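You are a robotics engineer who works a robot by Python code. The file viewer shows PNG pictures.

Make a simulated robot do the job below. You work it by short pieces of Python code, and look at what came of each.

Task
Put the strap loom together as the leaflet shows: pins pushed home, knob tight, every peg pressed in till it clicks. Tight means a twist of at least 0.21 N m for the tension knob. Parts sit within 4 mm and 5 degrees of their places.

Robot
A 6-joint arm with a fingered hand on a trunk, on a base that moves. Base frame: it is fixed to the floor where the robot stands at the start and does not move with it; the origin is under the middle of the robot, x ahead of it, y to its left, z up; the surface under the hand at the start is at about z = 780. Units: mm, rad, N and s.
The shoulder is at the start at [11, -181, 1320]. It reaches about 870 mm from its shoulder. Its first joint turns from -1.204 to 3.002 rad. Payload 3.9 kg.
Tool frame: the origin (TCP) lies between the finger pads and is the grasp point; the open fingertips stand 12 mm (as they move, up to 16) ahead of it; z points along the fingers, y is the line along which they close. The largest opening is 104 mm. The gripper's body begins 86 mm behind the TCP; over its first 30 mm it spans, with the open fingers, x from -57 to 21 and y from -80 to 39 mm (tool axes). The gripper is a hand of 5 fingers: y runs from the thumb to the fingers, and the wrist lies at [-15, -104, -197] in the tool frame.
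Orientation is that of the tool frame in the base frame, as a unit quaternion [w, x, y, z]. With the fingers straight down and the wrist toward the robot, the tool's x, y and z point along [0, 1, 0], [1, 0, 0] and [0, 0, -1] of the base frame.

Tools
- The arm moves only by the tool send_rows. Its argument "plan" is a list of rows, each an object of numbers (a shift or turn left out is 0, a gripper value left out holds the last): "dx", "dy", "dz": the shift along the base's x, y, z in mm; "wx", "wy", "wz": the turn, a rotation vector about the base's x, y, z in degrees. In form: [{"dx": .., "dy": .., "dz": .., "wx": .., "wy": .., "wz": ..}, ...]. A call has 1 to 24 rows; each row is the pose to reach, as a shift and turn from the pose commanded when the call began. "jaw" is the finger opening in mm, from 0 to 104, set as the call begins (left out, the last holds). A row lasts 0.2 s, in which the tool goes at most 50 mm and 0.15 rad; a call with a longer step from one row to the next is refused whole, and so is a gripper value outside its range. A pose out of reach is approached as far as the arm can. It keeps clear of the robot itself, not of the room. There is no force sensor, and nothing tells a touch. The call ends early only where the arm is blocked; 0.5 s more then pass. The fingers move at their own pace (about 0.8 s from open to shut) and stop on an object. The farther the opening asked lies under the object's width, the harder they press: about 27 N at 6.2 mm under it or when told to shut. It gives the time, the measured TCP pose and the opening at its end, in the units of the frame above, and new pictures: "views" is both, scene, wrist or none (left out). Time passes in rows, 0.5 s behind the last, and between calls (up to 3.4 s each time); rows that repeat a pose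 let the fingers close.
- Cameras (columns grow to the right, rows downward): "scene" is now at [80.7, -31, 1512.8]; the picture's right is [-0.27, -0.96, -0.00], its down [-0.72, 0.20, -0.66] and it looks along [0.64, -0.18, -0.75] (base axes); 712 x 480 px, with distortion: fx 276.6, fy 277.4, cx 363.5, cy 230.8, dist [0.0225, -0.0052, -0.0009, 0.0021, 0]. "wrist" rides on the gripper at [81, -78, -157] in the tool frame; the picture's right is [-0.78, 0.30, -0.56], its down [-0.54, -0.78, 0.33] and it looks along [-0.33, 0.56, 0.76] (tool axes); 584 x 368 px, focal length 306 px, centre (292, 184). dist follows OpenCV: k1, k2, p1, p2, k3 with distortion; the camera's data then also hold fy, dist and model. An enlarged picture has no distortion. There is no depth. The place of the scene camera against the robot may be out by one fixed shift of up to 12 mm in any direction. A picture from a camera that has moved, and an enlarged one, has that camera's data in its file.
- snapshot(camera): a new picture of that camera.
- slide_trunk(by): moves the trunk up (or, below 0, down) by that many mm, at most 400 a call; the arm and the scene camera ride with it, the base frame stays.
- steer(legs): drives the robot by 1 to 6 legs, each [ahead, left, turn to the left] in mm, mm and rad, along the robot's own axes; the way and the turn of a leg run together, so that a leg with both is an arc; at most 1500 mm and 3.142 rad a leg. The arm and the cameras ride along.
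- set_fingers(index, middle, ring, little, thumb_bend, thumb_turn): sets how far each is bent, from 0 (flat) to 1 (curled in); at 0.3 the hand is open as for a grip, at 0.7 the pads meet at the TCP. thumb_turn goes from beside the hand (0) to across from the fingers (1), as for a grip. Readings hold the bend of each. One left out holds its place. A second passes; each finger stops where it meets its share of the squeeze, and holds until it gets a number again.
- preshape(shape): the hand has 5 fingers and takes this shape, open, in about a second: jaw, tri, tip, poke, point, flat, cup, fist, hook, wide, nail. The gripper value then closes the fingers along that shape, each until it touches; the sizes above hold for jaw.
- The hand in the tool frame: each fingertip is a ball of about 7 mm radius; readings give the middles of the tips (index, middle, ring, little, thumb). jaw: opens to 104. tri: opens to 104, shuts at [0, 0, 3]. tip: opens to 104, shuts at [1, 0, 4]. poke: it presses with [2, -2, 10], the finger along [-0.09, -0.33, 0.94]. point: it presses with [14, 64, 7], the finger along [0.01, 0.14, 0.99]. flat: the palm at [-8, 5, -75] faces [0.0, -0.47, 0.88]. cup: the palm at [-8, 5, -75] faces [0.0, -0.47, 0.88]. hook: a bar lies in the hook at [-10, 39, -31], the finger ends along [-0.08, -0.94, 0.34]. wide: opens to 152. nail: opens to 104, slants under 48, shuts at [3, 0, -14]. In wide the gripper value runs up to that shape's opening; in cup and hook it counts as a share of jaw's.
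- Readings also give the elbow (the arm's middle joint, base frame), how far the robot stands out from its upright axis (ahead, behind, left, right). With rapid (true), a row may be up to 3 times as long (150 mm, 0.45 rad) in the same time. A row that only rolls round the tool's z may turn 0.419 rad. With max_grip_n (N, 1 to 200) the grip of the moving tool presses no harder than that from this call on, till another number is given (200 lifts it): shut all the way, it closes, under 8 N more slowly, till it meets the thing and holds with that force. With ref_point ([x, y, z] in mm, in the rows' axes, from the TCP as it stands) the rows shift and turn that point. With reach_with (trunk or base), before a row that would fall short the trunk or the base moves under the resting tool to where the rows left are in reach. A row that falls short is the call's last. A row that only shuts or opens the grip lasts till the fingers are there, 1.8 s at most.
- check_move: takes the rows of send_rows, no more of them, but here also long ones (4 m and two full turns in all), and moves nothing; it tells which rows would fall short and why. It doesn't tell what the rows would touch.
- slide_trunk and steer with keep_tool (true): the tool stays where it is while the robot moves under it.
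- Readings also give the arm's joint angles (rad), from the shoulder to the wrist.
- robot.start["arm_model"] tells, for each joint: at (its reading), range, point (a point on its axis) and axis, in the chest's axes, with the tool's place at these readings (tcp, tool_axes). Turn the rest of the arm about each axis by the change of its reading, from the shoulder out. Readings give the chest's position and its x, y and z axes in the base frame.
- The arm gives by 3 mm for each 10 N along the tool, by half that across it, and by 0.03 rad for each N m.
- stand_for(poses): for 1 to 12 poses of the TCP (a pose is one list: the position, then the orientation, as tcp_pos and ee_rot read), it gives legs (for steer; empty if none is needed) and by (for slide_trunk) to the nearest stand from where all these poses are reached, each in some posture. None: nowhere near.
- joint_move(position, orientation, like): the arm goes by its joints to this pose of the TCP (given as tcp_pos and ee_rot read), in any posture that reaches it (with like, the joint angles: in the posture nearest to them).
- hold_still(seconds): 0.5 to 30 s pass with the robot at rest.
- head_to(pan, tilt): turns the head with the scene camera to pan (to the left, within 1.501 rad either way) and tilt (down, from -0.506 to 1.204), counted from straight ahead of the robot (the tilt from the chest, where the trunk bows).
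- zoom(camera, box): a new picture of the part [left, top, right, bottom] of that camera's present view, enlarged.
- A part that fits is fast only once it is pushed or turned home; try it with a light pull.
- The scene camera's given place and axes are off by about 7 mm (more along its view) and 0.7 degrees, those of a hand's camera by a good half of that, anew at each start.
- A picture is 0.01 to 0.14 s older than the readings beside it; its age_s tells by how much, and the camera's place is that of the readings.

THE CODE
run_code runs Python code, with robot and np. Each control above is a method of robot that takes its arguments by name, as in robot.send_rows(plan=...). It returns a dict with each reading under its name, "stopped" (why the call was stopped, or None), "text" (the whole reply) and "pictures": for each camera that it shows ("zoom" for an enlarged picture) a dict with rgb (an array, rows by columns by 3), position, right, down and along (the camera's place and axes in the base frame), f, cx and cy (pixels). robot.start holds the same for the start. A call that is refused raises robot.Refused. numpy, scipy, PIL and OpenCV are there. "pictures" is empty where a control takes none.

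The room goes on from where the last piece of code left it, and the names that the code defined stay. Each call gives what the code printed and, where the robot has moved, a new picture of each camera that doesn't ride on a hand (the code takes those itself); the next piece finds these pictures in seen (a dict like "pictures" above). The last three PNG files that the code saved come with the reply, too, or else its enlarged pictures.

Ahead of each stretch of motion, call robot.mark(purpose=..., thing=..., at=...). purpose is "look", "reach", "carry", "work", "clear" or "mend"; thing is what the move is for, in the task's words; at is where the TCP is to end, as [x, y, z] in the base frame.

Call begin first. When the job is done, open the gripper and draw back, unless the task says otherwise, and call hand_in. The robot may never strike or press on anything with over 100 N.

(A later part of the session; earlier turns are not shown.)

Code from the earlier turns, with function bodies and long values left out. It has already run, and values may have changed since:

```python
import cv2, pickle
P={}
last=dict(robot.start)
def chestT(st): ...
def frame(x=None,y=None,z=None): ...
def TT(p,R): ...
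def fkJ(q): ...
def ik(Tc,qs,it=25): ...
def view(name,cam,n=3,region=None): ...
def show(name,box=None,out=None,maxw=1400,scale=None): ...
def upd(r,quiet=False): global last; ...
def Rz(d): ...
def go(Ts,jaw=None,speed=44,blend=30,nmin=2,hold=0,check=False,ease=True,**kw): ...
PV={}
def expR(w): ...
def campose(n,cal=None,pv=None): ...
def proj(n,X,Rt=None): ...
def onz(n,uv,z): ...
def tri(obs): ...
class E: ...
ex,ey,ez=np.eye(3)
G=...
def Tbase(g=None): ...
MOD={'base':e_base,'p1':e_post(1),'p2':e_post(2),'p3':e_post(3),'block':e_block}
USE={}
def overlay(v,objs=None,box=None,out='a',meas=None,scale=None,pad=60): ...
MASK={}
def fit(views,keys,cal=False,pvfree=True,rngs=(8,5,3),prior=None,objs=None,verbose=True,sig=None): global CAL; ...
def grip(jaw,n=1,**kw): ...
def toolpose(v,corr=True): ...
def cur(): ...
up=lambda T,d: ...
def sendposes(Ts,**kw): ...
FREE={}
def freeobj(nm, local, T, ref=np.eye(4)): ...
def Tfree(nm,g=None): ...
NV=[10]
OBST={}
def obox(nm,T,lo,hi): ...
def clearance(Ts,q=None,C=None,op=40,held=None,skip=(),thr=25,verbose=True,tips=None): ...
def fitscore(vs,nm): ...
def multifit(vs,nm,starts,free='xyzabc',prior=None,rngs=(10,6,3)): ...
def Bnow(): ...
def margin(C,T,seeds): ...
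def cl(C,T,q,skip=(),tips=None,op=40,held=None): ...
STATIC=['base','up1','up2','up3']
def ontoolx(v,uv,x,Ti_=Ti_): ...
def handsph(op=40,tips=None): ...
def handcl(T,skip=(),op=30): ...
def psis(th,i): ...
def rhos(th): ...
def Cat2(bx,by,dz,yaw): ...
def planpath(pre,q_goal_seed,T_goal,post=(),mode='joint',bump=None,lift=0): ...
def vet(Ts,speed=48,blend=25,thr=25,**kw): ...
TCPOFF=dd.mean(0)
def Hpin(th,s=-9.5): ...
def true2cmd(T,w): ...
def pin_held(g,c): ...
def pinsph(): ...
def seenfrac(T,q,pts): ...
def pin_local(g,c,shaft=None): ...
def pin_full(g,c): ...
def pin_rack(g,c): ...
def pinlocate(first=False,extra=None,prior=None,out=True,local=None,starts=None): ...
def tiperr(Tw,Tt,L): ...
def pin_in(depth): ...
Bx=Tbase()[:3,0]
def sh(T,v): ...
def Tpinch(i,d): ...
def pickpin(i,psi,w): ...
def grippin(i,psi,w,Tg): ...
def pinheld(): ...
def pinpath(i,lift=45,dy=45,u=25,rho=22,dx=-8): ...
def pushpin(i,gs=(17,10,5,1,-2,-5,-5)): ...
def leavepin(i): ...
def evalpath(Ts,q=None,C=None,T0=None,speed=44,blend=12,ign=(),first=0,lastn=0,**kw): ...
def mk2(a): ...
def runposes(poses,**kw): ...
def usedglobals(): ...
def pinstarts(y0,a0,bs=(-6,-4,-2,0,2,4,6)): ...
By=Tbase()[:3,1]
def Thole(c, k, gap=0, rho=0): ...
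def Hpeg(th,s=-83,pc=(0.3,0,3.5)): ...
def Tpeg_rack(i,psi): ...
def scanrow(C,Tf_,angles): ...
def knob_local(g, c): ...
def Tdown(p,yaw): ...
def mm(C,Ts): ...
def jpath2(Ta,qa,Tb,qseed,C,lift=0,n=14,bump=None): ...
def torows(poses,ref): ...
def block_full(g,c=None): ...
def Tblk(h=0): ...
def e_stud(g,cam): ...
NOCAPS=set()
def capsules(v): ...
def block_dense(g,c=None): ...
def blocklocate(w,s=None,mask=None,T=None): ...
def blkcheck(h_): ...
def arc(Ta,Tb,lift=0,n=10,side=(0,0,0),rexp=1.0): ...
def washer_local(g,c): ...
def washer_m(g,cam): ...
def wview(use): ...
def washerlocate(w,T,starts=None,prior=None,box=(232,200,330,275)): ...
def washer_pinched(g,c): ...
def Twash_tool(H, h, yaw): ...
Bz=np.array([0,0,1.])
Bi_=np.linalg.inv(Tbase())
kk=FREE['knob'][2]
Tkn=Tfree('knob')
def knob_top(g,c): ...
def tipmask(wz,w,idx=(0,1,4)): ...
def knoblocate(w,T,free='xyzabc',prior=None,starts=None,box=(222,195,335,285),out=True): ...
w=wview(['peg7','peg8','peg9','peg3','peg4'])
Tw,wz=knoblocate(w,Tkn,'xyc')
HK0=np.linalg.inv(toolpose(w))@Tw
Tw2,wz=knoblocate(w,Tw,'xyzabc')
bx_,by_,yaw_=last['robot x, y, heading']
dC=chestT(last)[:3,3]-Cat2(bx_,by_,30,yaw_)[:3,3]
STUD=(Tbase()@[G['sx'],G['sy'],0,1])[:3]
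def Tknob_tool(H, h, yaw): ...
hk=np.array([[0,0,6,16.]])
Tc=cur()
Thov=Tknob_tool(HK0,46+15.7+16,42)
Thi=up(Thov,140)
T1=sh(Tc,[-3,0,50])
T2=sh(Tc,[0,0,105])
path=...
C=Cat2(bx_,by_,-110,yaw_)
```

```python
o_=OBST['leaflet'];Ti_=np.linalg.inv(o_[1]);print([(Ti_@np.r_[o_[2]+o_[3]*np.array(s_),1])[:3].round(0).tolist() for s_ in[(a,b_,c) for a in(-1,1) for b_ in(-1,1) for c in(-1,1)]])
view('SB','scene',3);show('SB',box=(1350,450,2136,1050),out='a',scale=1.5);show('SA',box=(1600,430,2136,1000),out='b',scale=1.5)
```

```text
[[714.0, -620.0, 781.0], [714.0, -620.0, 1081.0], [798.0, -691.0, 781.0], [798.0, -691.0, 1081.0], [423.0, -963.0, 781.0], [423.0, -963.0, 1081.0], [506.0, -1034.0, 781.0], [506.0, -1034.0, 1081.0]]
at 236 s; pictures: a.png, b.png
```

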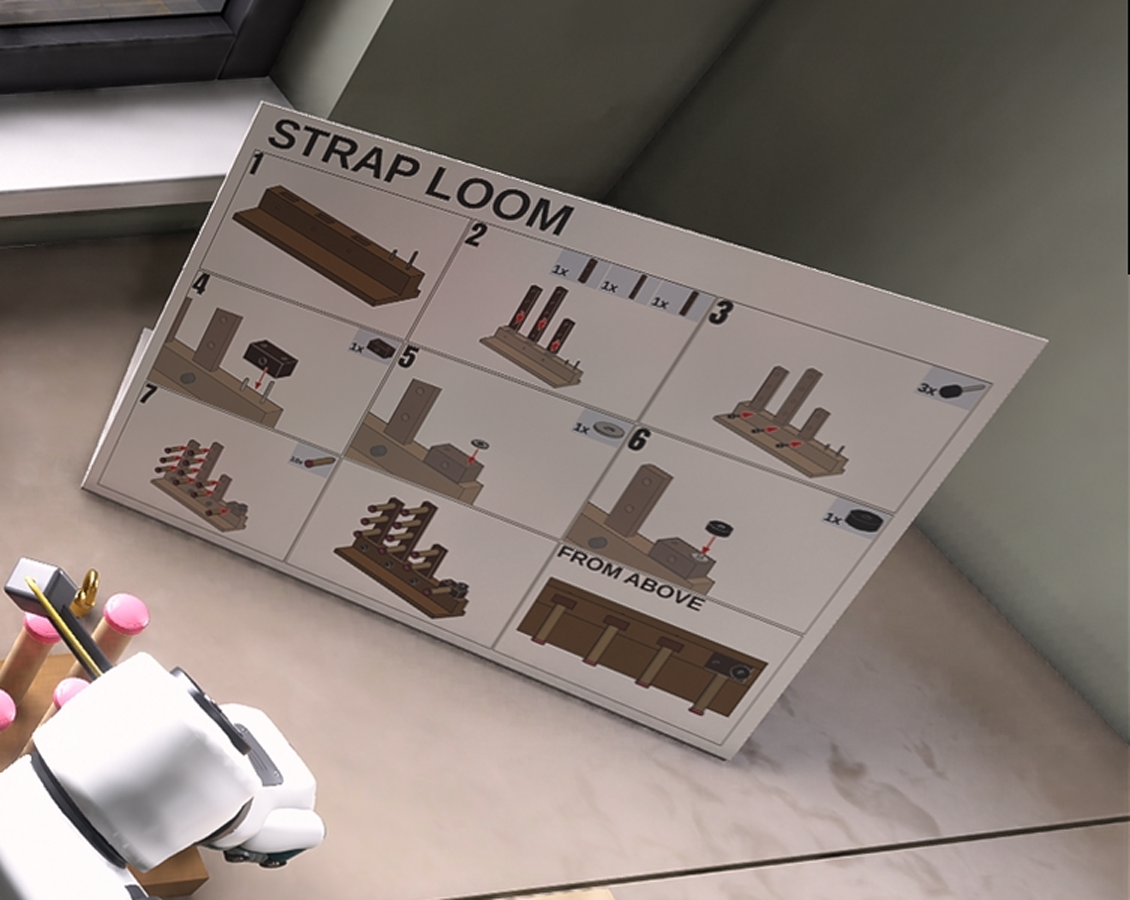

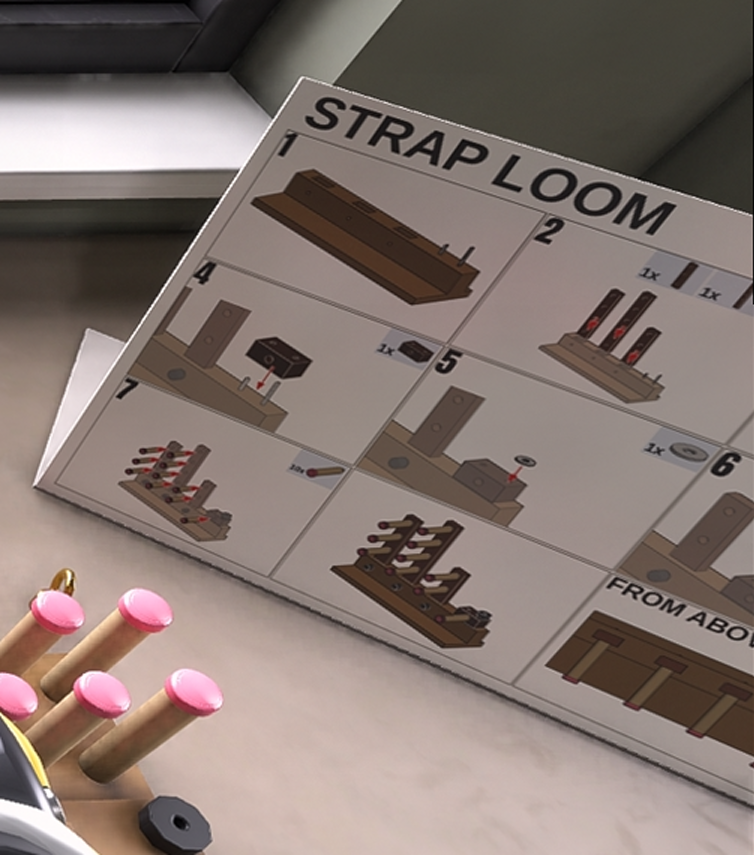

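```python
ua=lambda u:np.array(u)/1.5+[1350,450];ub=lambda u:np.array(u)/1.5+[1600,430]
TL,r1=tri([('SB',ua((261,102))),('SA',ub((302,78)))]);BL,r2=tri([('SB',ua((82,487))),('SA',ub((34,487)))]);print(TL,r1,BL,r2)
BL=onz('SB',ua((82,487)),782);BR=onz('SB',ua((728,760)),782);print(BL,BR)
Rl=frame(x=BR-BL,y=TL-BL);obox('leaflet',TT(BL,Rl),[0,0,-6],[np.linalg.norm(BR-BL),np.linalg.norm(TL-BL),6])
for y in(42,55): clearance([(Tknob_tool(HK0,55,y),np.array([1.1,.3,0,.7,0.01*y+.3,-1.5,-0.02*y]))],C=C,thr=120,skip=('block','stud','beam','table','foot','sill','wall'),op=44)
ok,wv=vet(path,op=26,held=hk,speed=46)
if ok:
    robot.mark(purpose='carry',thing='tension knob',at=[float(v) for v in Tknob_tool(HK0,61,42)[:3,3]])
    go(path,speed=46,blend=25)
    upd(robot.slide_trunk(by=-140));print(last['chest position'],last['trunk travel left (down, up)'])
    w=wview(STATIC+['blockP'])
    Tw,wz=knoblocate(w,toolpose(w)@HK0,prior=dict(x=.5,y=.5,z=.3,a=2,b=2,c=8));overlay(wz,out='a');print((Bi_@Tw).round(3));show(w,out='b')
```

```text
[ 826.517 -714.673 1043.735] [0.12, 0.12] [ 715.598 -623.043  776.816] [0.25, 0.25]
[ 712.674 -619.982  782.   ] [ 442.478 -941.443  782.   ]
ikerr 0.0 q end [ 1.04  0.5   0.83  0.81 -1.47 -0.91] min [ 1.04  0.5   0.83  0.81 -1.47 -0.91] max [ 1.04  0.5   0.83  0.81 -1.47 -0.91] 
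  close: {('hand', 'leaflet'): (116, 0), ('hand', 'post3'): (62, 0), ('hand', 'pinH2'): (114, 0), ('arm', 'leaflet'): (116, 0)}
ikerr 4.7 q end [ 1.23  0.48  0.5   0.8  -1.5  -1.25] min [ 1.23  0.48  0.5   0.8  -1.5  -1.25] max [ 1.23  0.48  0.5   0.8  -1.5  -1.25] 
  close: {('hand', 'leaflet'): (99, 0), ('hand', 'post3'): (56, 0), ('hand', 'pinH2'): (110, 0), ('arm', 'leaflet'): (104, 0)}
ikerr 0.1 q end [ 1.12  0.47  0.65  0.74 -1.44 -0.96] min [-0.43  0.41  0.65 -0.27 -1.75 -0.96] max [ 1.12  0.62  2.14  0.77 -1.38  1.69] 
  close: {('hand', 'peg9'): (24, 0), ('hand', 'cap9'): (22, 2), ('hand', 'rack2'): (19, 0), ('held', 'peg9'): (21, 0), ('held', 'rack2'): (8, 0), ('held', 'cap9'): (21, 3)}
 rows 20 sv 0.14 dq 0.22 every row is in reach
t 241.2 tcp [823.6, -489.6, 1062.1] rot [-0.001, 0.407, 0.913, 0.001] open 20.7 q [1.045, 0.476, 0.0, 0.794, 0.761, -1.484, -0.904] stopped None
  off target [-2.75 -0.05 -0.05] [-0.12 -0.12  0.03]
t 243.7 tcp [823.2, -487.5, 924.8] rot [0.002, 0.407, 0.913, 0.001] open 22.2 q [1.012, 0.51, 0.0, 0.963, 0.81, -1.536, -0.833] stopped None
[140.8, -143.2, 1206.1] [-312.0, 146.0]

  W98 327 med 0.54 in 0.70 [ 0.322 -0.43  -0.206  0.041  0.02  -0.043]
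score 39 [-0.02 -0.75 -0.    2.49 -3.09 -0.49]
a box (174, 57, 591, 492) scale 2.299
[[  -0.731   -0.68     0.062   20.697]
 [   0.681   -0.732   -0.002 -171.649]
 [   0.047    0.041    0.998   79.635]
 [   0.       0.       0.       1.   ]]
at 244 s; pictures: scene, a.png, b.png
```

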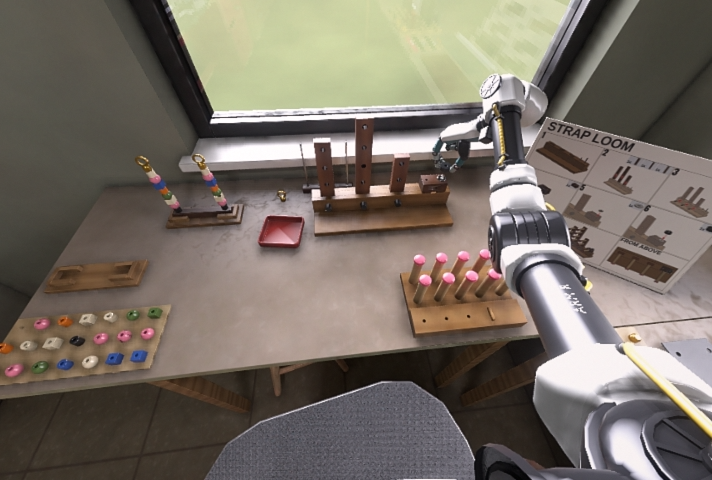

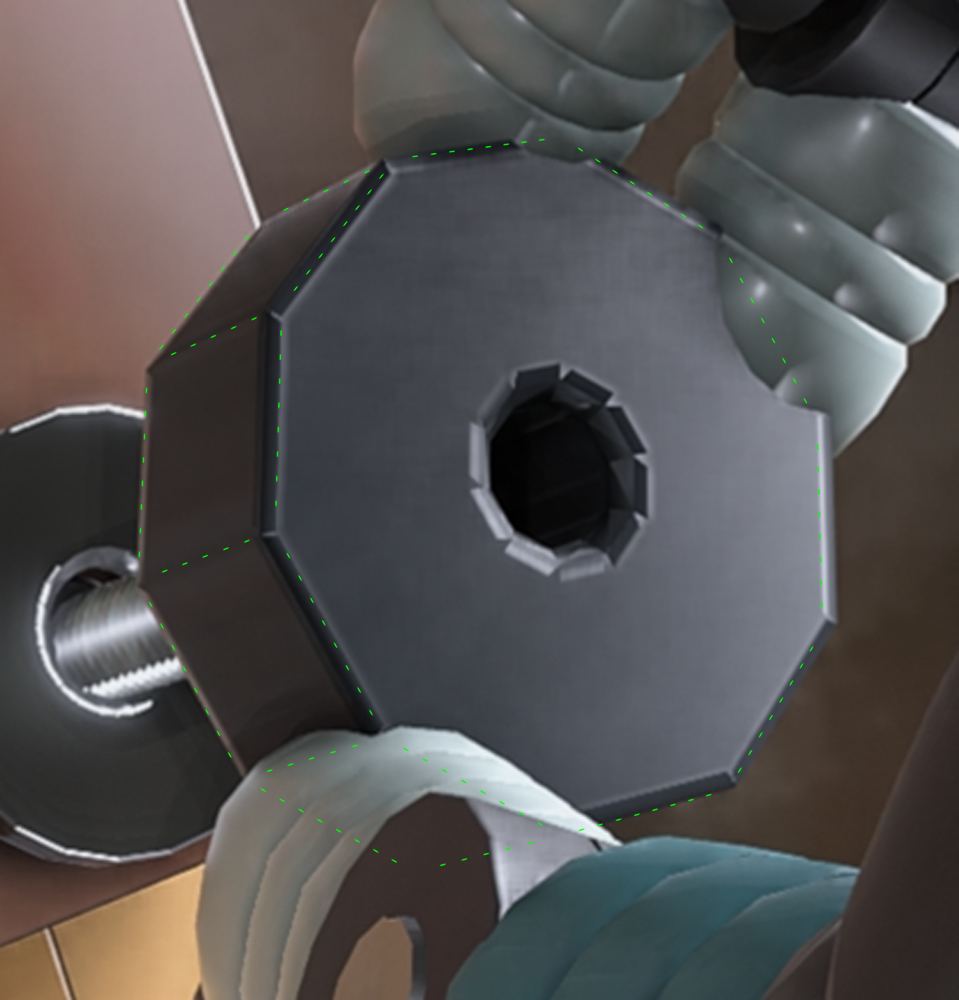

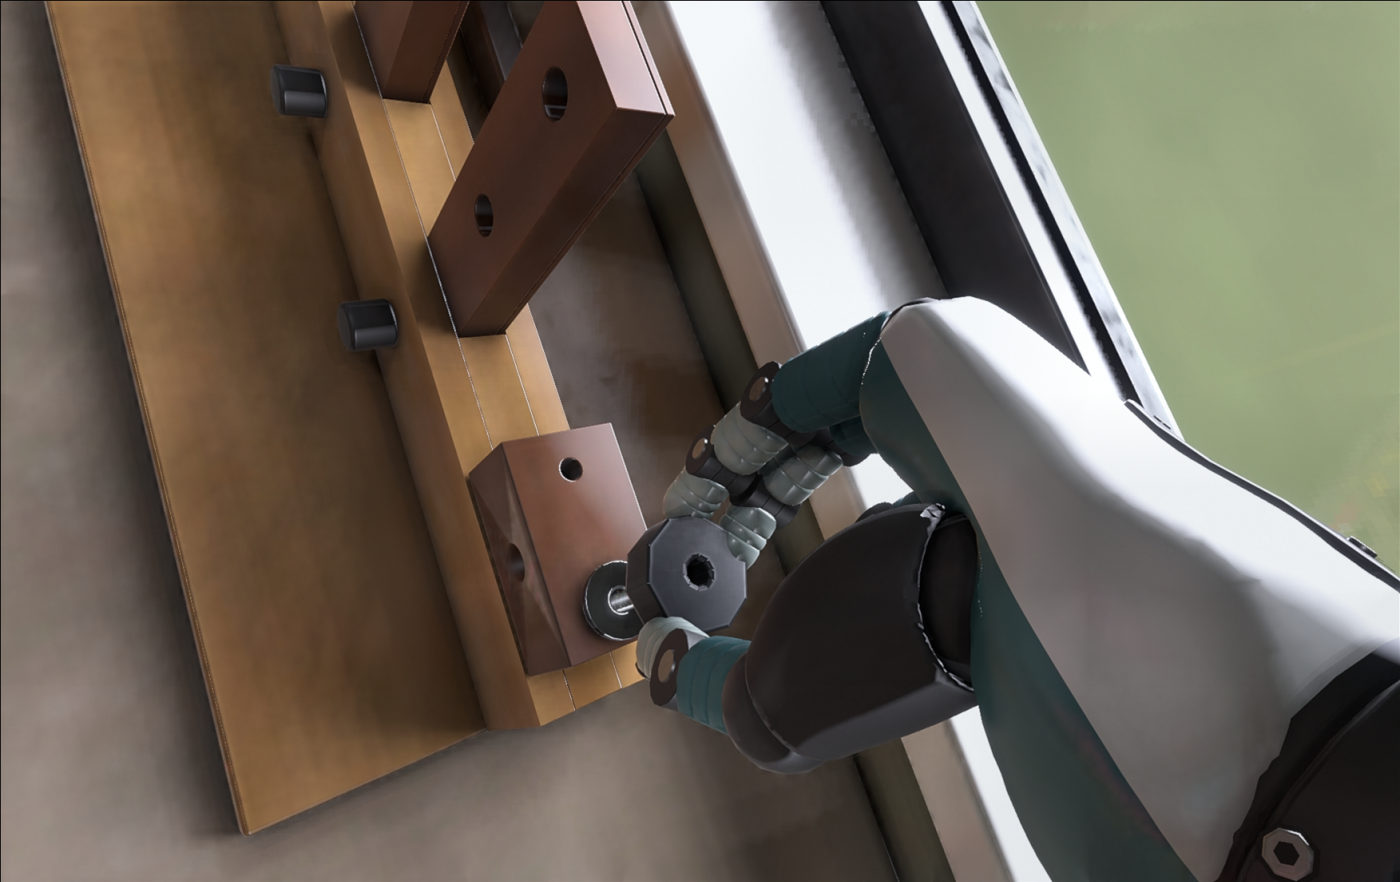

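```python
G.update(nc=0.5,nR=16.0,nh=11.2,nH=15.8,nhr=7.5)
def knob_top(g,c):
    e=E();n=10;a=np.arange(n+1)*2*np.pi/n;U=np.c_[np.cos(a),np.sin(a),0*a];N=np.c_[np.cos(a+np.pi/n),np.sin(a+np.pi/n),0*a];R=g['nR'];k=g['nc'];h=g['nh']
    rings=[(R-k*1.05,0),(R,-k),(R,-h+k),(R-k*1.05,-h)]
    for i in range(n):
        ns=[ez,(N[i]+ez)/2**.5,N[i],(N[i]-ez)/2**.5,-ez]
        for j,(r,z) in enumerate(rings):
            A,B_=U[i]*r+[0,0,z],U[i+1]*r+[0,0,z];v=c-(A+B_)/2;v/=np.linalg.norm(v);sil=(ns[j]@v)*(ns[j+1]@v)<0;w_=v if sil else -v;e.line(A,B_,w_,w_,8,m=.14)
        A,B_=U[i]*R+[0,0,-k],U[i]*R+[0,0,-h+k];v=c-A;v/=np.linalg.norm(v);sil=(N[i]@v)*(N[i-1 if i else n-1]@v)<0;w_=v if sil else -v;e.line(A,B_,w_,w_,7,m=.15)
    return e
def knob_m(g,cam):
    T=Tfree('knob',g);return knob_top(g,T[:3,:3].T@(cam-T[:3,3])).out(T)
MOD['knob']=knob_m
fit(['wash2','wash3','SR1','W84','W95z'],kk[:3]+[kk[5],'nR','nh'],rngs=(5,4,3),pvfree=False,objs=['knob']);Tkn=Tfree('knob')
ks=freeobj('fW97z',knob_top,Tkn);multifit(['W97z'],'fW97z',[(0,1,0,0,0,2.6)],'xyc',rngs=(9,5,4));HK0=np.linalg.inv(toolpose('W97'))@Tfree('fW97z');print(HK0.round(3))
Tw,wz=knoblocate(w,toolpose(w)@HK0,prior=dict(x=.5,y=.5,z=.3,a=2,b=2,c=8));overlay(wz,out='a');print((Bi_@Tw).round(3))
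NV[0]+=1;s_v=f'S{NV[0]}';view(s_v,'scene',6,(365,125,484,225));USE[s_v]=STATIC+['blockP'];fit([s_v],[],rngs=(6,4,3));overlay(s_v,['f'+wz,'washerP'],out='b')
```

```text
knob_x=0.46(0.02) knob_y=-0.10(0.03) knob_z=-0.10(0.03) knob_c=-1.26(0.35) nR=15.99(0.02) nh=11.36(0.05)
  wash2 73 med 0.56 in 0.77 [ 0.801 -0.589 -0.182  0.051 -0.156  0.044]
  wash3 74 med 0.71 in 0.55 [-0.295 -0.657 -0.275  0.026 -0.097  0.012]
  SR1 94 med 0.37 in 1.00 [ 0.2   -0.485 -0.025 -0.035 -0.019  0.009]
  W84 94 med 0.17 in 1.00 [ 1.779 -0.683 -0.168 -0.102 -0.225  0.008]
  W95z 79 med 0.10 in 0.99 [ 0.655  1.163  0.069 -0.044 -0.114 -0.106]
[[ 0.999 -0.044  0.004 -0.025]
 [-0.044 -0.999  0.001  0.366]
 [ 0.004 -0.001 -1.    -1.915]
 [ 0.     0.     0.     1.   ]]
score 36 [ 0.15 -0.72 -0.19  0.99  0.47 -0.44]
a box (173, 56, 593, 493) scale 2.288
[[  -0.734   -0.68    -0.001   20.503]
 [   0.679   -0.733    0.021 -171.522]
 [  -0.015    0.015    1.      79.747]
 [   0.       0.       0.       1.   ]]

  S99 357 med 0.33 in 0.83 [ 0.022 -0.045  0.09  -0.024 -0.01   0.003]
b box (371, 162, 577, 397) scale 4.000
at 244 s; pictures: a.png, b.png
```

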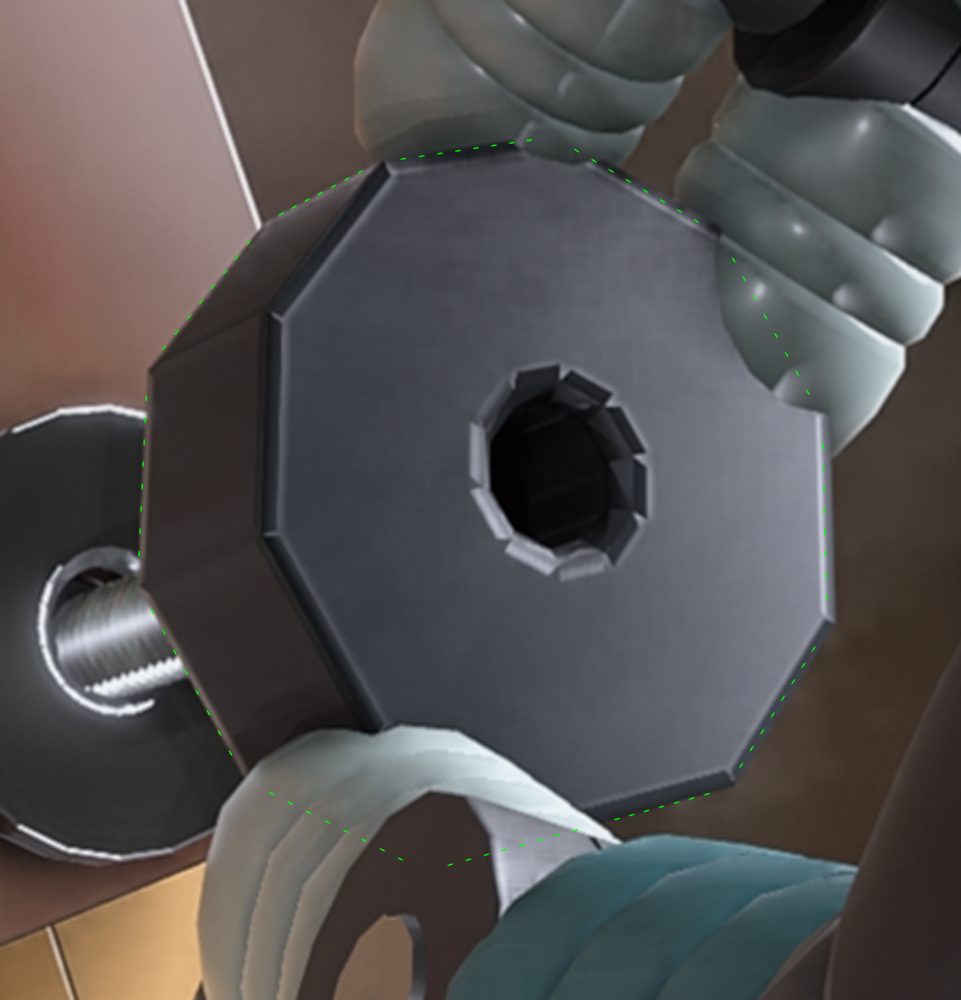

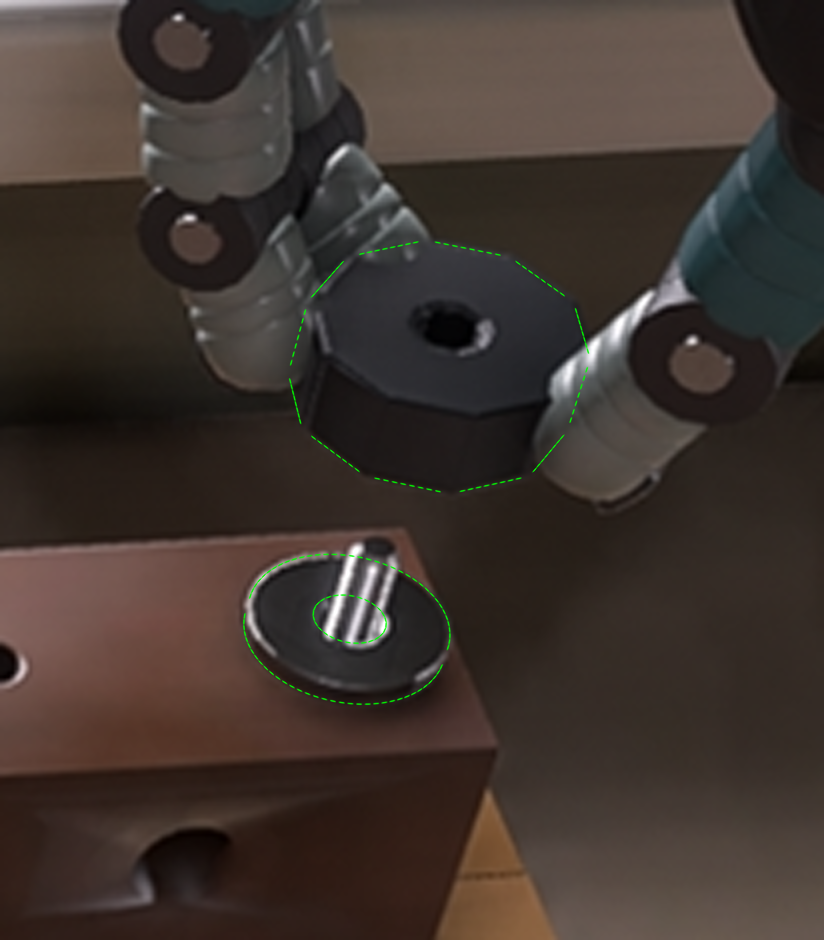

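```python
nm='f'+wz;USE[s_v]=[nm];NOCAPS.add(s_v);tipmask(s_v,w)
fit([wz,s_v],FREE[nm][2],rngs=(4,3),pvfree=False,prior={nm+'_a':(0,2),nm+'_b':(0,2)});Tw=Tfree(nm);print((Bi_@Tw).round(3))
HK1=np.linalg.inv(toolpose(w))@Tw;print(HK1.round(3))
robot.mark(purpose='work',thing='tension knob',at=[float(v) for v in Tknob_tool(HK1,60,42)[:3,3]])
sendposes([true2cmd(Tknob_tool(HK1,h_,42),w) for h_ in(75,69,65,63,61,59.5)])
def knobcheck(H,scene=True,tag='',c0=0):
    w=wview(STATIC+['blockP'])
    Tw,wz=knoblocate(w,toolpose(w)@H@TT([0,0,0],Rz(c0)),prior=dict(x=.7,y=.7,z=1.0,a=2,b=2,c=12),out=False,starts=[(0,0,0,0,0,c_) for c_ in(0,-7,7,-14,14)]);nm='f'+wz
    if scene:
        NV[0]+=1;s_v=f'S{NV[0]}';view(s_v,'scene',6,(365,135,484,215));USE[s_v]=STATIC+['blockP'];fit([s_v],[],rngs=(6,4,3),verbose=False)
        USE[s_v]=[nm];tipmask(s_v,w);fit([wz,s_v],FREE[nm][2],rngs=(5,4,3),pvfree=False,prior={nm+'_a':(0,2),nm+'_b':(0,2)},verbose=False);Tw=Tfree(nm);overlay(s_v,[nm],out='b',pad=80)
    overlay(wz,out='a');Lk=Bi_@Tw;Hn=np.linalg.inv(toolpose(w))@Tw
    print(tag,'knob at',(Lk[:3,3]-[G['sx'],G['sy'],0]).round(2),'tilt',np.degrees(Lk[:2,2]).round(1),'yaw %.1f'%np.degrees(np.arctan2(Tw[1,0],Tw[0,0])),'| in hand',Hn[:3,3].round(2),'c %.1f'%np.degrees(np.arctan2(Hn[1,0],Hn[0,0])),'score %.0f'%fitscore([wz],nm))
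    return w,Tw,Hn
w,Tw,Hn=knobcheck(HK1)
```

```text
fW98z_x=0.27(0.10) fW98z_y=-0.65(0.11) fW98z_z=0.06(0.17) fW98z_a=1.37(0.79) fW98z_b=0.52(0.48) fW98z_c=-0.37(0.70)
  W98z 51 med 0.39 in 0.73 [ 0.322 -0.43  -0.206  0.041  0.02  -0.043]
  S99 56 med 0.35 in 0.96 [ 0.022 -0.045  0.09  -0.024 -0.01   0.003]
[[  -0.734   -0.679    0.003   20.366]
 [   0.679   -0.734    0.027 -171.499]
 [  -0.016    0.021    1.      79.988]
 [   0.       0.       0.       1.   ]]
[[ 0.999 -0.038  0.014  0.271]
 [-0.038 -0.999  0.024  1.001]
 [ 0.013 -0.025 -1.    -1.971]
 [ 0.     0.     0.     1.   ]]
t 245.2 tcp [825.0, -489.0, 901.9] rot [-0.004, 0.406, 0.914, 0.014] open 22.1 q [1.009, 0.511, 0.0, 0.892, 0.841, -1.484, -0.878] stopped None
  off target [-0.8  -0.65 -2.73] [0.16 0.23 0.  ]

  W100 285 med 0.55 in 0.72 [ 0.717 -0.148  0.498  0.044 -0.024  0.009]
b box (353, 118, 586, 339) scale 4.000
a box (175, 57, 595, 495) scale 2.283
 knob at [-0.24 -0.44 57.68] tilt [0.7 0.3] yaw 134.7 | in hand [ 0.15  0.98 -2.12] c -2.6 score 35
at 245 s; pictures: scene, b.png, a.png
```

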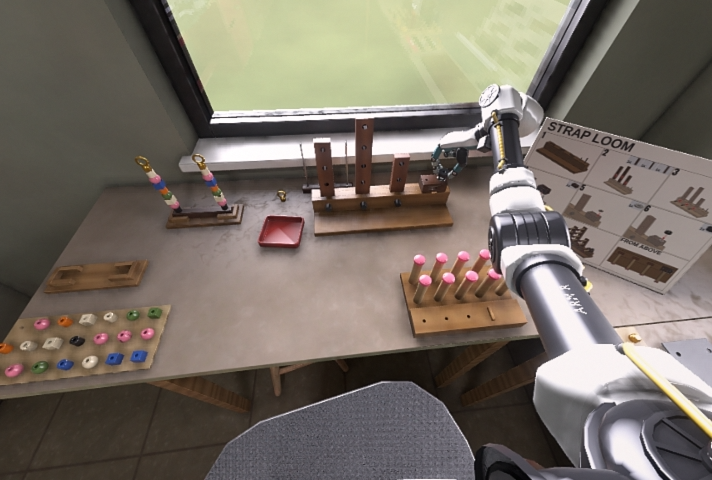

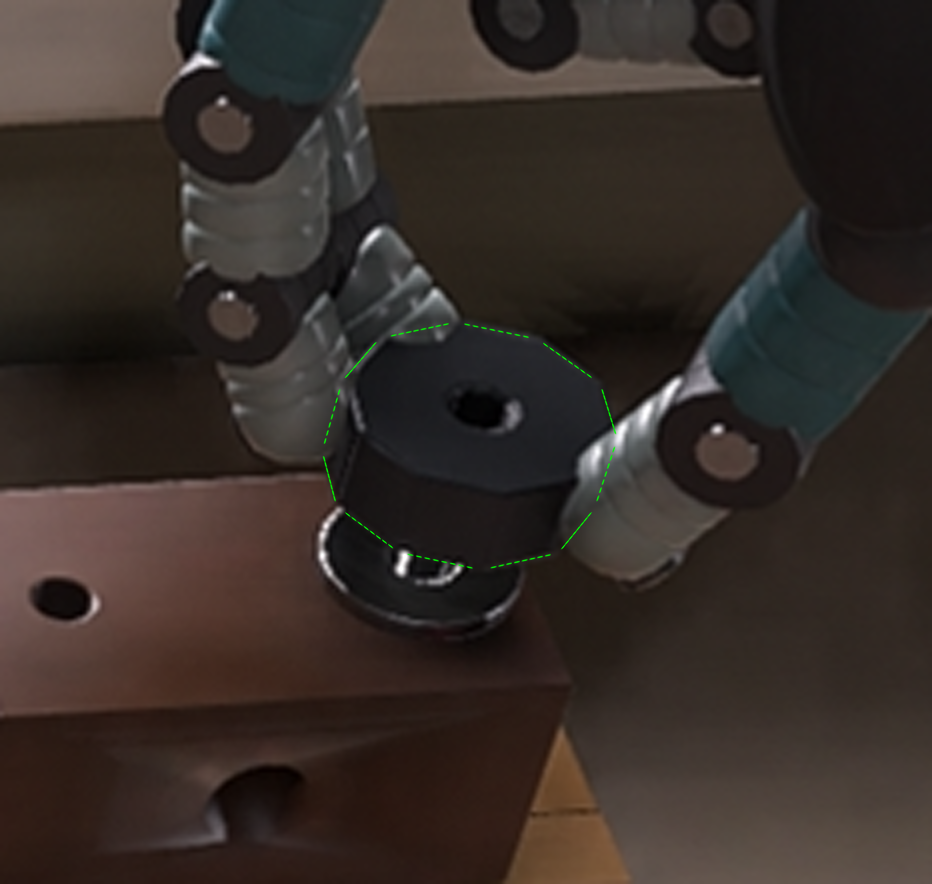

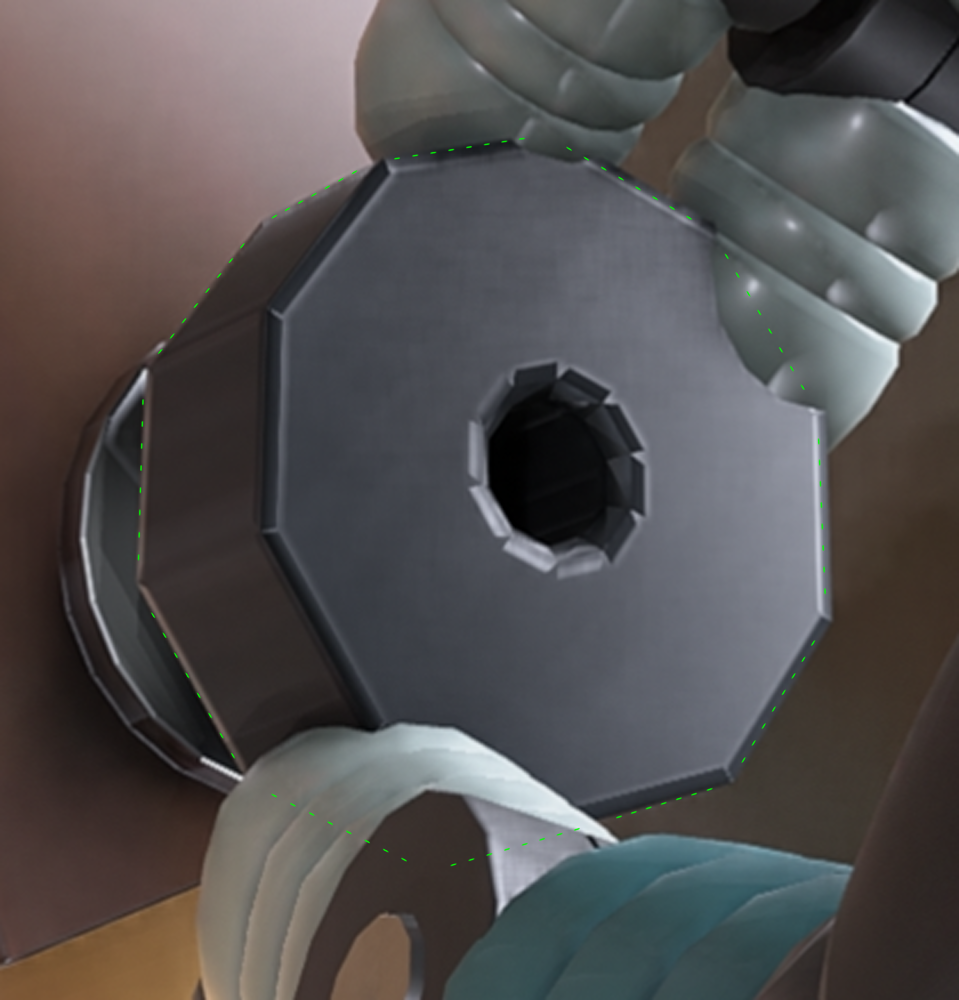

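```python
Tc=cur();dxy=0.2*Bx+0.35*By
sendposes([sh(Tc,dxy-1.7*Bz),sh(Tc,dxy-3.4*Bz)])
w,Tw,Hn=knobcheck(Hn)
```

```text
t 246.1 tcp [825.7, -488.8, 899.0] rot [-0.005, 0.407, 0.913, 0.013] open 22.1 q [1.009, 0.508, 0.0, 0.88, 0.838, -1.475, -0.885] stopped None
  off target [0.72 0.86 0.33] [ 0.   -0.01 -0.01]

  W102 271 med 0.55 in 0.73 [ 0.231 -0.717 -0.247 -0.037  0.072 -0.025]
b box (350, 124, 582, 346) scale 4.000
a box (172, 57, 596, 496) scale 2.278
 knob at [-0.33  0.16 53.57] tilt [-1.2  1.8] yaw 136.5 | in hand [ 0.49  0.81 -1.93] c -4.6 score 23
at 246 s; pictures: scene, b.png, a.png
```

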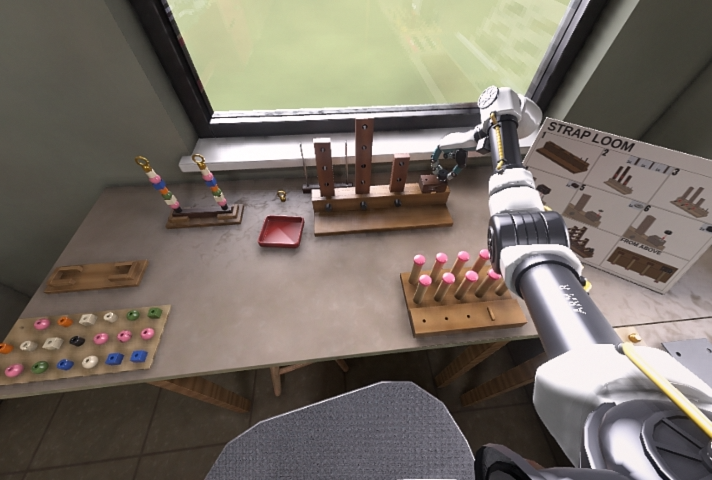

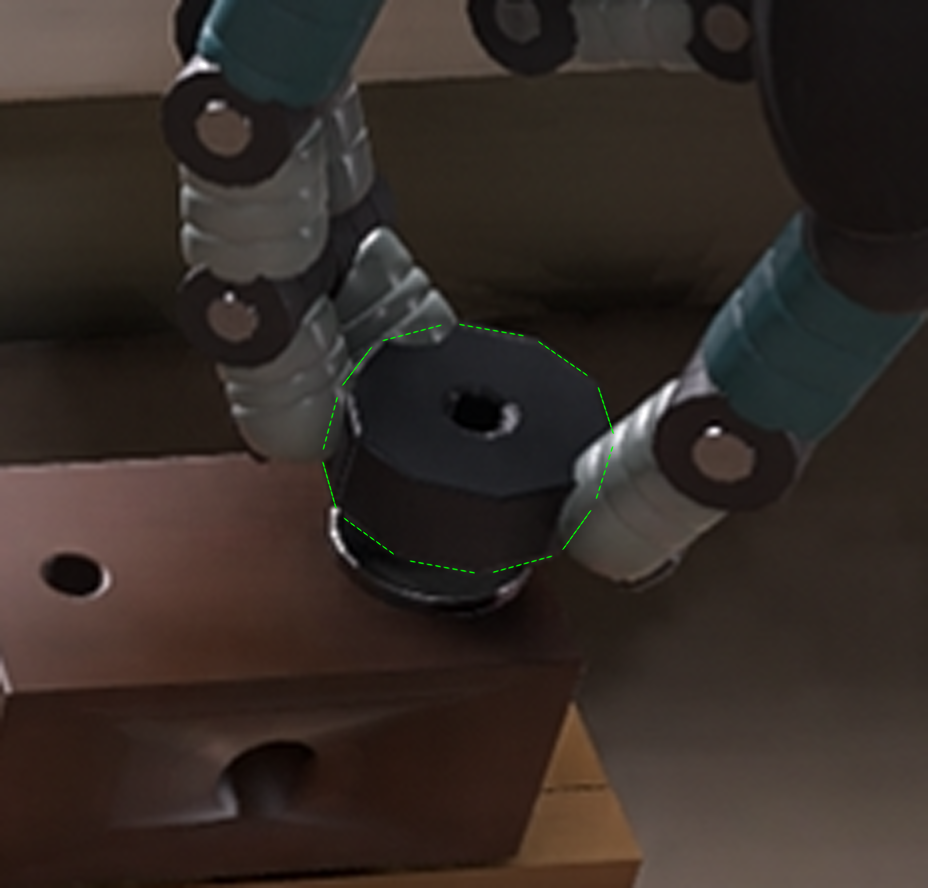

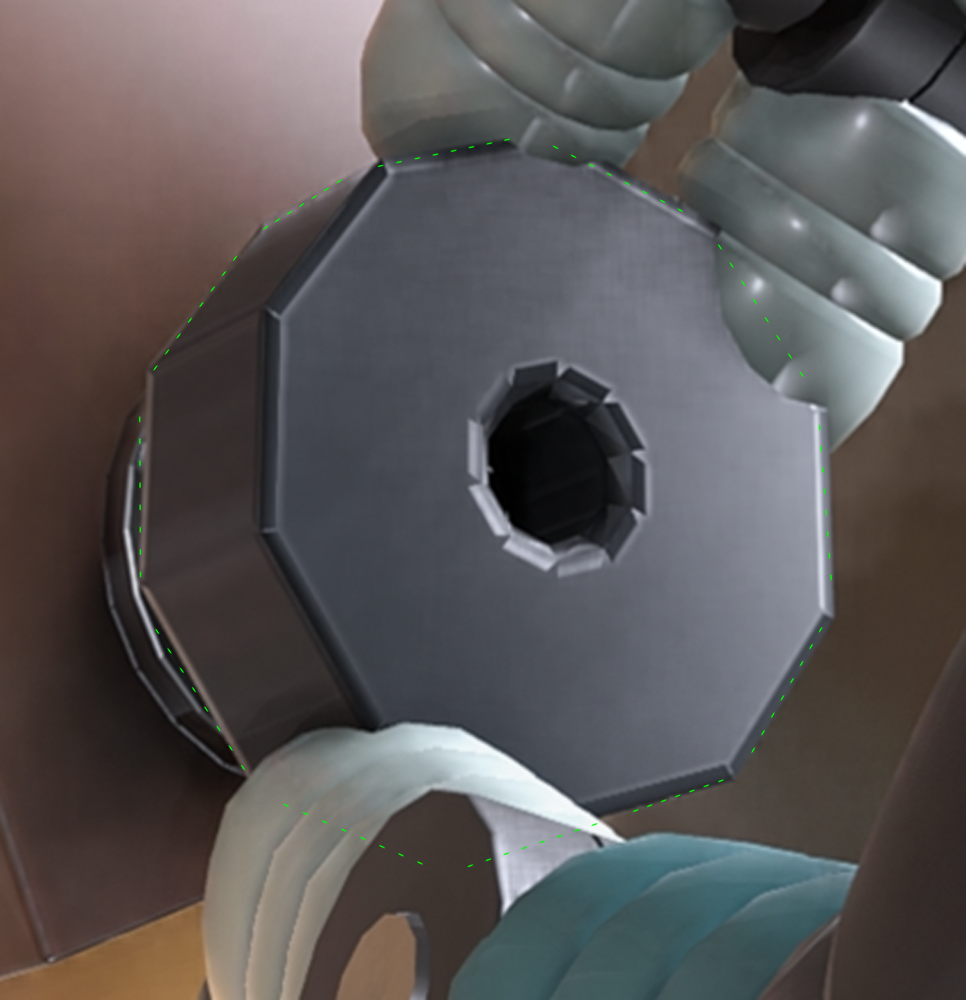

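```python
Tc=cur()
sendposes([sh(Tc,-1.5*Bz),sh(Tc,-3.0*Bz)])
w,Tw,Hn=knobcheck(HK1)
```

```text
t 246.8 tcp [825.5, -488.6, 898.5] rot [-0.002, 0.407, 0.913, 0.014] open 22.5 q [1.005, 0.508, 0.0, 0.881, 0.84, -1.47, -0.885] stopped None
  off target [-0.76 -1.43  2.03] [-0.16 -0.16 -0.15]

  W104 268 med 0.61 in 0.72 [0.682 0.593 0.21  0.132 0.014 0.041]
b box (350, 124, 582, 347) scale 4.000
a box (176, 58, 601, 498) scale 2.273
 knob at [-0.42  0.1  53.41] tilt [-2.6  1.5] yaw 136.5 | in hand [ 0.21  0.72 -2.23] c -4.6 score 24
at 247 s; pictures: scene, b.png, a.png
```

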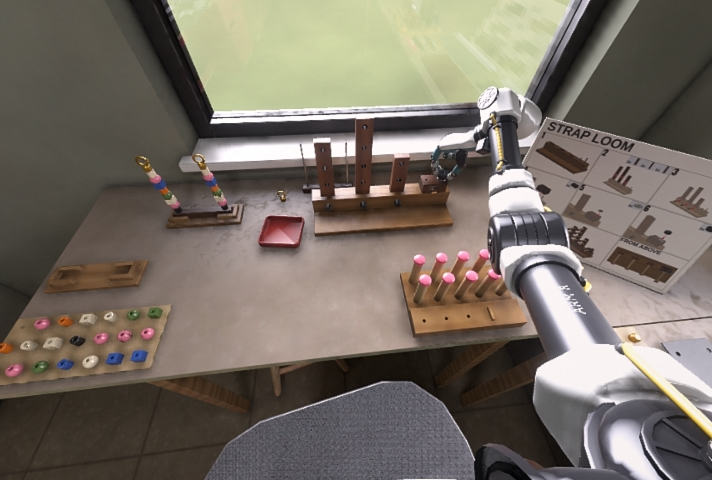

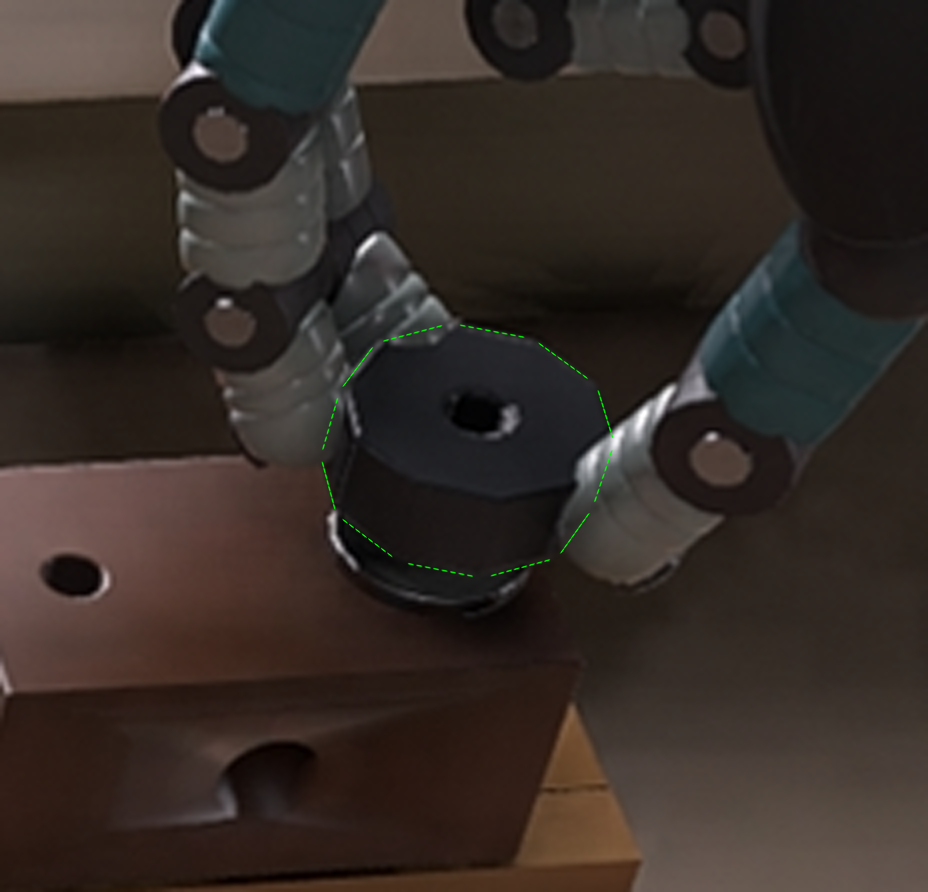

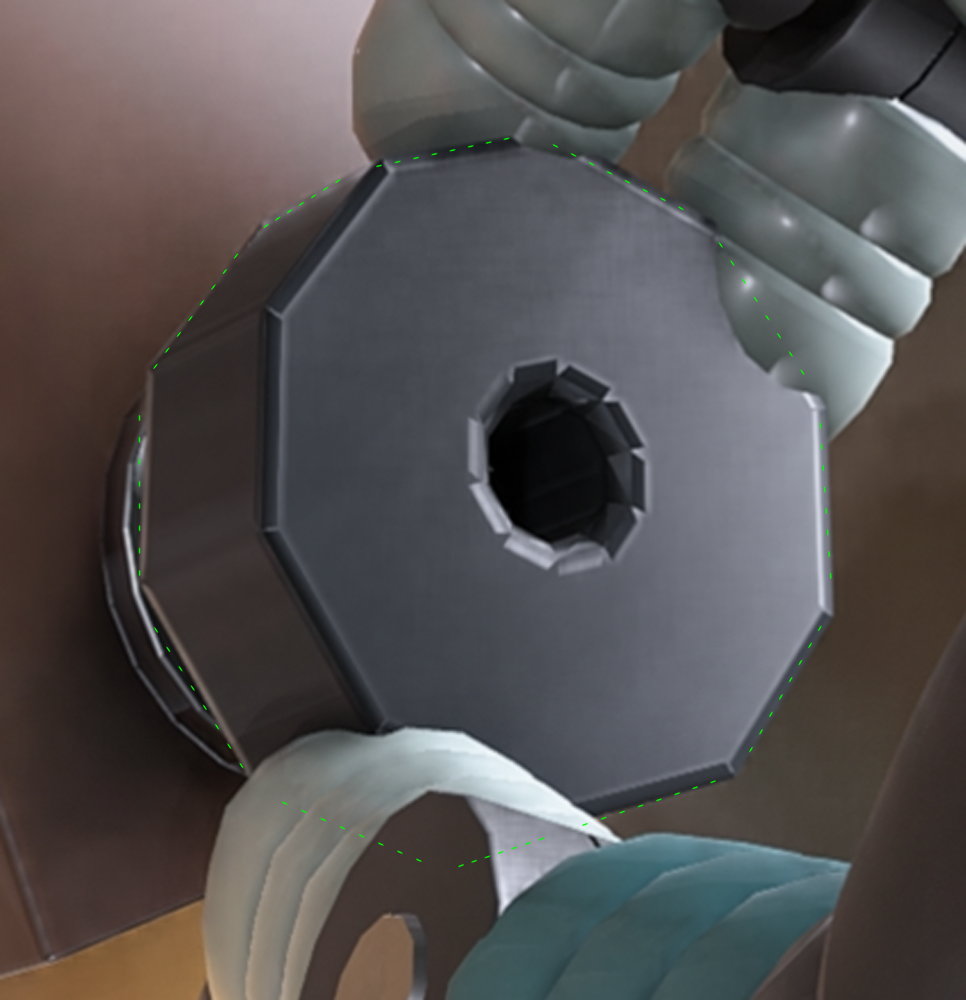

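```python
def knobyaw(wz,h,w=None):
    # yaw of the decagon (mod 36) from edge directions in the picture rectified to the top plane
    s_=12;xs=np.arange(-19,19.01,1/s_);X,Y=np.meshgrid(xs,xs);pts=np.c_[X.ravel()+STUD[0],Y.ravel()+STUD[1],np.full(X.size,STUD[2]+h)]
    uv=proj(wz,pts).astype(np.float32);im=np.sqrt(P[wz]['rgb'].astype(np.float32)+4)
    rec=cv2.remap(im,uv[:,0].reshape(X.shape),uv[:,1].reshape(X.shape),cv2.INTER_CUBIC);rec=cv2.GaussianBlur(rec,(0,0),1.5)
    mk=np.ones(im.shape[:2],np.uint8)
    for poly in MASK.get(wz,[]): cv2.fillPoly(mk,[np.array(poly).astype(np.int32)],0)
    mk=cv2.remap(mk,uv[:,0].reshape(X.shape),uv[:,1].reshape(X.shape),cv2.INTER_NEAREST)
    r=np.hypot(X,Y);m=(mk>0)&(r>13.3)&(r<16.6);acc=0;tot=0
    for c in range(3):
        gx=cv2.Scharr(rec[...,c],cv2.CV_32F,1,0);gy=cv2.Scharr(rec[...,c],cv2.CV_32F,0,1);g=np.hypot(gx,gy);th=np.arctan2(gy,gx)
        rad=np.abs(np.cos(th-np.arctan2(Y,X)))>0.88;g=np.minimum(g,np.percentile(g[m],92))
        acc=acc+(g**2*np.exp(10j*th))[m&rad].sum();tot+=(g**2)[m&rad].sum()
    return (np.degrees(np.angle(acc))/10-18)%36,abs(acc)/tot
def knobstate(h0,scene=True,tag='',tips=True):
    w=wview_q(STATIC+['blockP']);wz=w+'z';view(wz,'wrist',6,(215,190,335,285));PV[wz]=PV[w].copy();tipmask(wz,w)
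    y,qual=knobyaw(wz,h0);nm='f'+wz;ks=freeobj(nm,knob_top,TT(STUD+[0,0,h0],Rz(y)));USE[wz]=[nm];vs=[wz]
    if scene:
        NV[0]+=1;s_v=f'S{NV[0]}';view(s_v,'scene',6,(365,135,484,215));USE[s_v]=STATIC+['blockP'];fit([s_v],[],rngs=(6,4,3),verbose=False);USE[s_v]=[nm]
        if scene=='use': tipmask(s_v,w);vs.append(s_v)
    fit(vs,ks[:3],rngs=(9,6,4,3),pvfree=False,prior={ks[0]:(0,.12),ks[1]:(0,.12),ks[2]:(0,2)},verbose=False);Tw=Tfree(nm)
    overlay(wz,out='a')
    if scene: overlay(s_v,[nm],out='b',pad=80)
    Tt=toolpose(w);ty=np.degrees(np.arctan2(Tt[1,1],Tt[0,1]));Hn=np.linalg.inv(Tt)@Tw
    print(tag,'knob',(Tw[:3,3]-STUD).round(2),'yaw %.1f (q %.2f) tool yaw %.1f rel %.1f'%(y,qual,ty,(y-ty+18)%36-18),'in hand',Hn[:3,3].round(2),'score %.0f'%fitscore([wz],nm),'open',last['opening'])
    return w,Tw,Hn
def wview_q(use):
    NV[0]+=1;w=f'W{NV[0]}';view(w,'wrist',3);USE[w]=list(use);fit([w],[],rngs=(8,5,3),verbose=False);return w
for v,h_ in(('W98z',80),('W100z',57.7),('W102z',53.7),('W104z',53.6)): print(v,knobyaw(v,h_))
w,Tw,Hn=knobstate(53.6,'use')
def turn(deg,H,dz=0,step=11.5,dxy=(0,0),**kw):
    n=int(np.ceil(abs(deg)/step))+1;wts=np.ones(n);wts[0]=wts[-1]=0.5;a=np.cumsum(wts)/wts.sum()
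    rp=cur()[:3,:3]@H[:3,3]
    plan=[dict(wz=float(deg*x),dz=float(dz*x),dx=float(dxy[0]*x),dy=float(dxy[1]*x)) for x in a]
    t=robot.check_move(plan=plan)['text'].split('fingertips')[0]
    if not t.startswith('every'): print(t);return None
    try: return upd(robot.send_rows(plan=plan,ref_point=[float(v) for v in rp],**kw))
    except robot.Refused as e:
        print('refused',e);return None
r=turn(-124,Hn,dz=0.8)
if r: w,Tw,Hn=knobstate(53.3)
```

```text
W98z (np.float32(26.37305), np.float32(0.7415644))
W100z (np.float32(25.975872), np.float32(0.7564042))
W102z (np.float32(25.934208), np.float32(0.76370656))
W104z (np.float32(25.865799), np.float32(0.7976964))
a box (219, 88, 639, 525) scale 2.288
b box (349, 125, 582, 346) scale 4.000
 knob [-0.01  0.05 53.32] yaw 25.9 (q 0.78) tool yaw 41.9 rel -16.0 in hand [-0.13  0.97 -2.14] score 25 open 22.5
t 249.6 tcp [824.5, -487.0, 896.6] rot [0.012, 0.998, 0.067, 0.009] open 21.6 q [1.033, 0.147, 0.0, 0.723, -0.581, -1.576, 1.4] stopped None
a box (218, 90, 640, 528) scale 2.283
b box (352, 126, 583, 347) scale 4.000
 knob [-0.11  0.16 52.88] yaw 15.4 (q 0.76) tool yaw -82.3 rel -10.3 in hand [-0.36  0.98 -1.57] score 33 open 21.6
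at 250 s; pictures: scene, a.png, b.png
```

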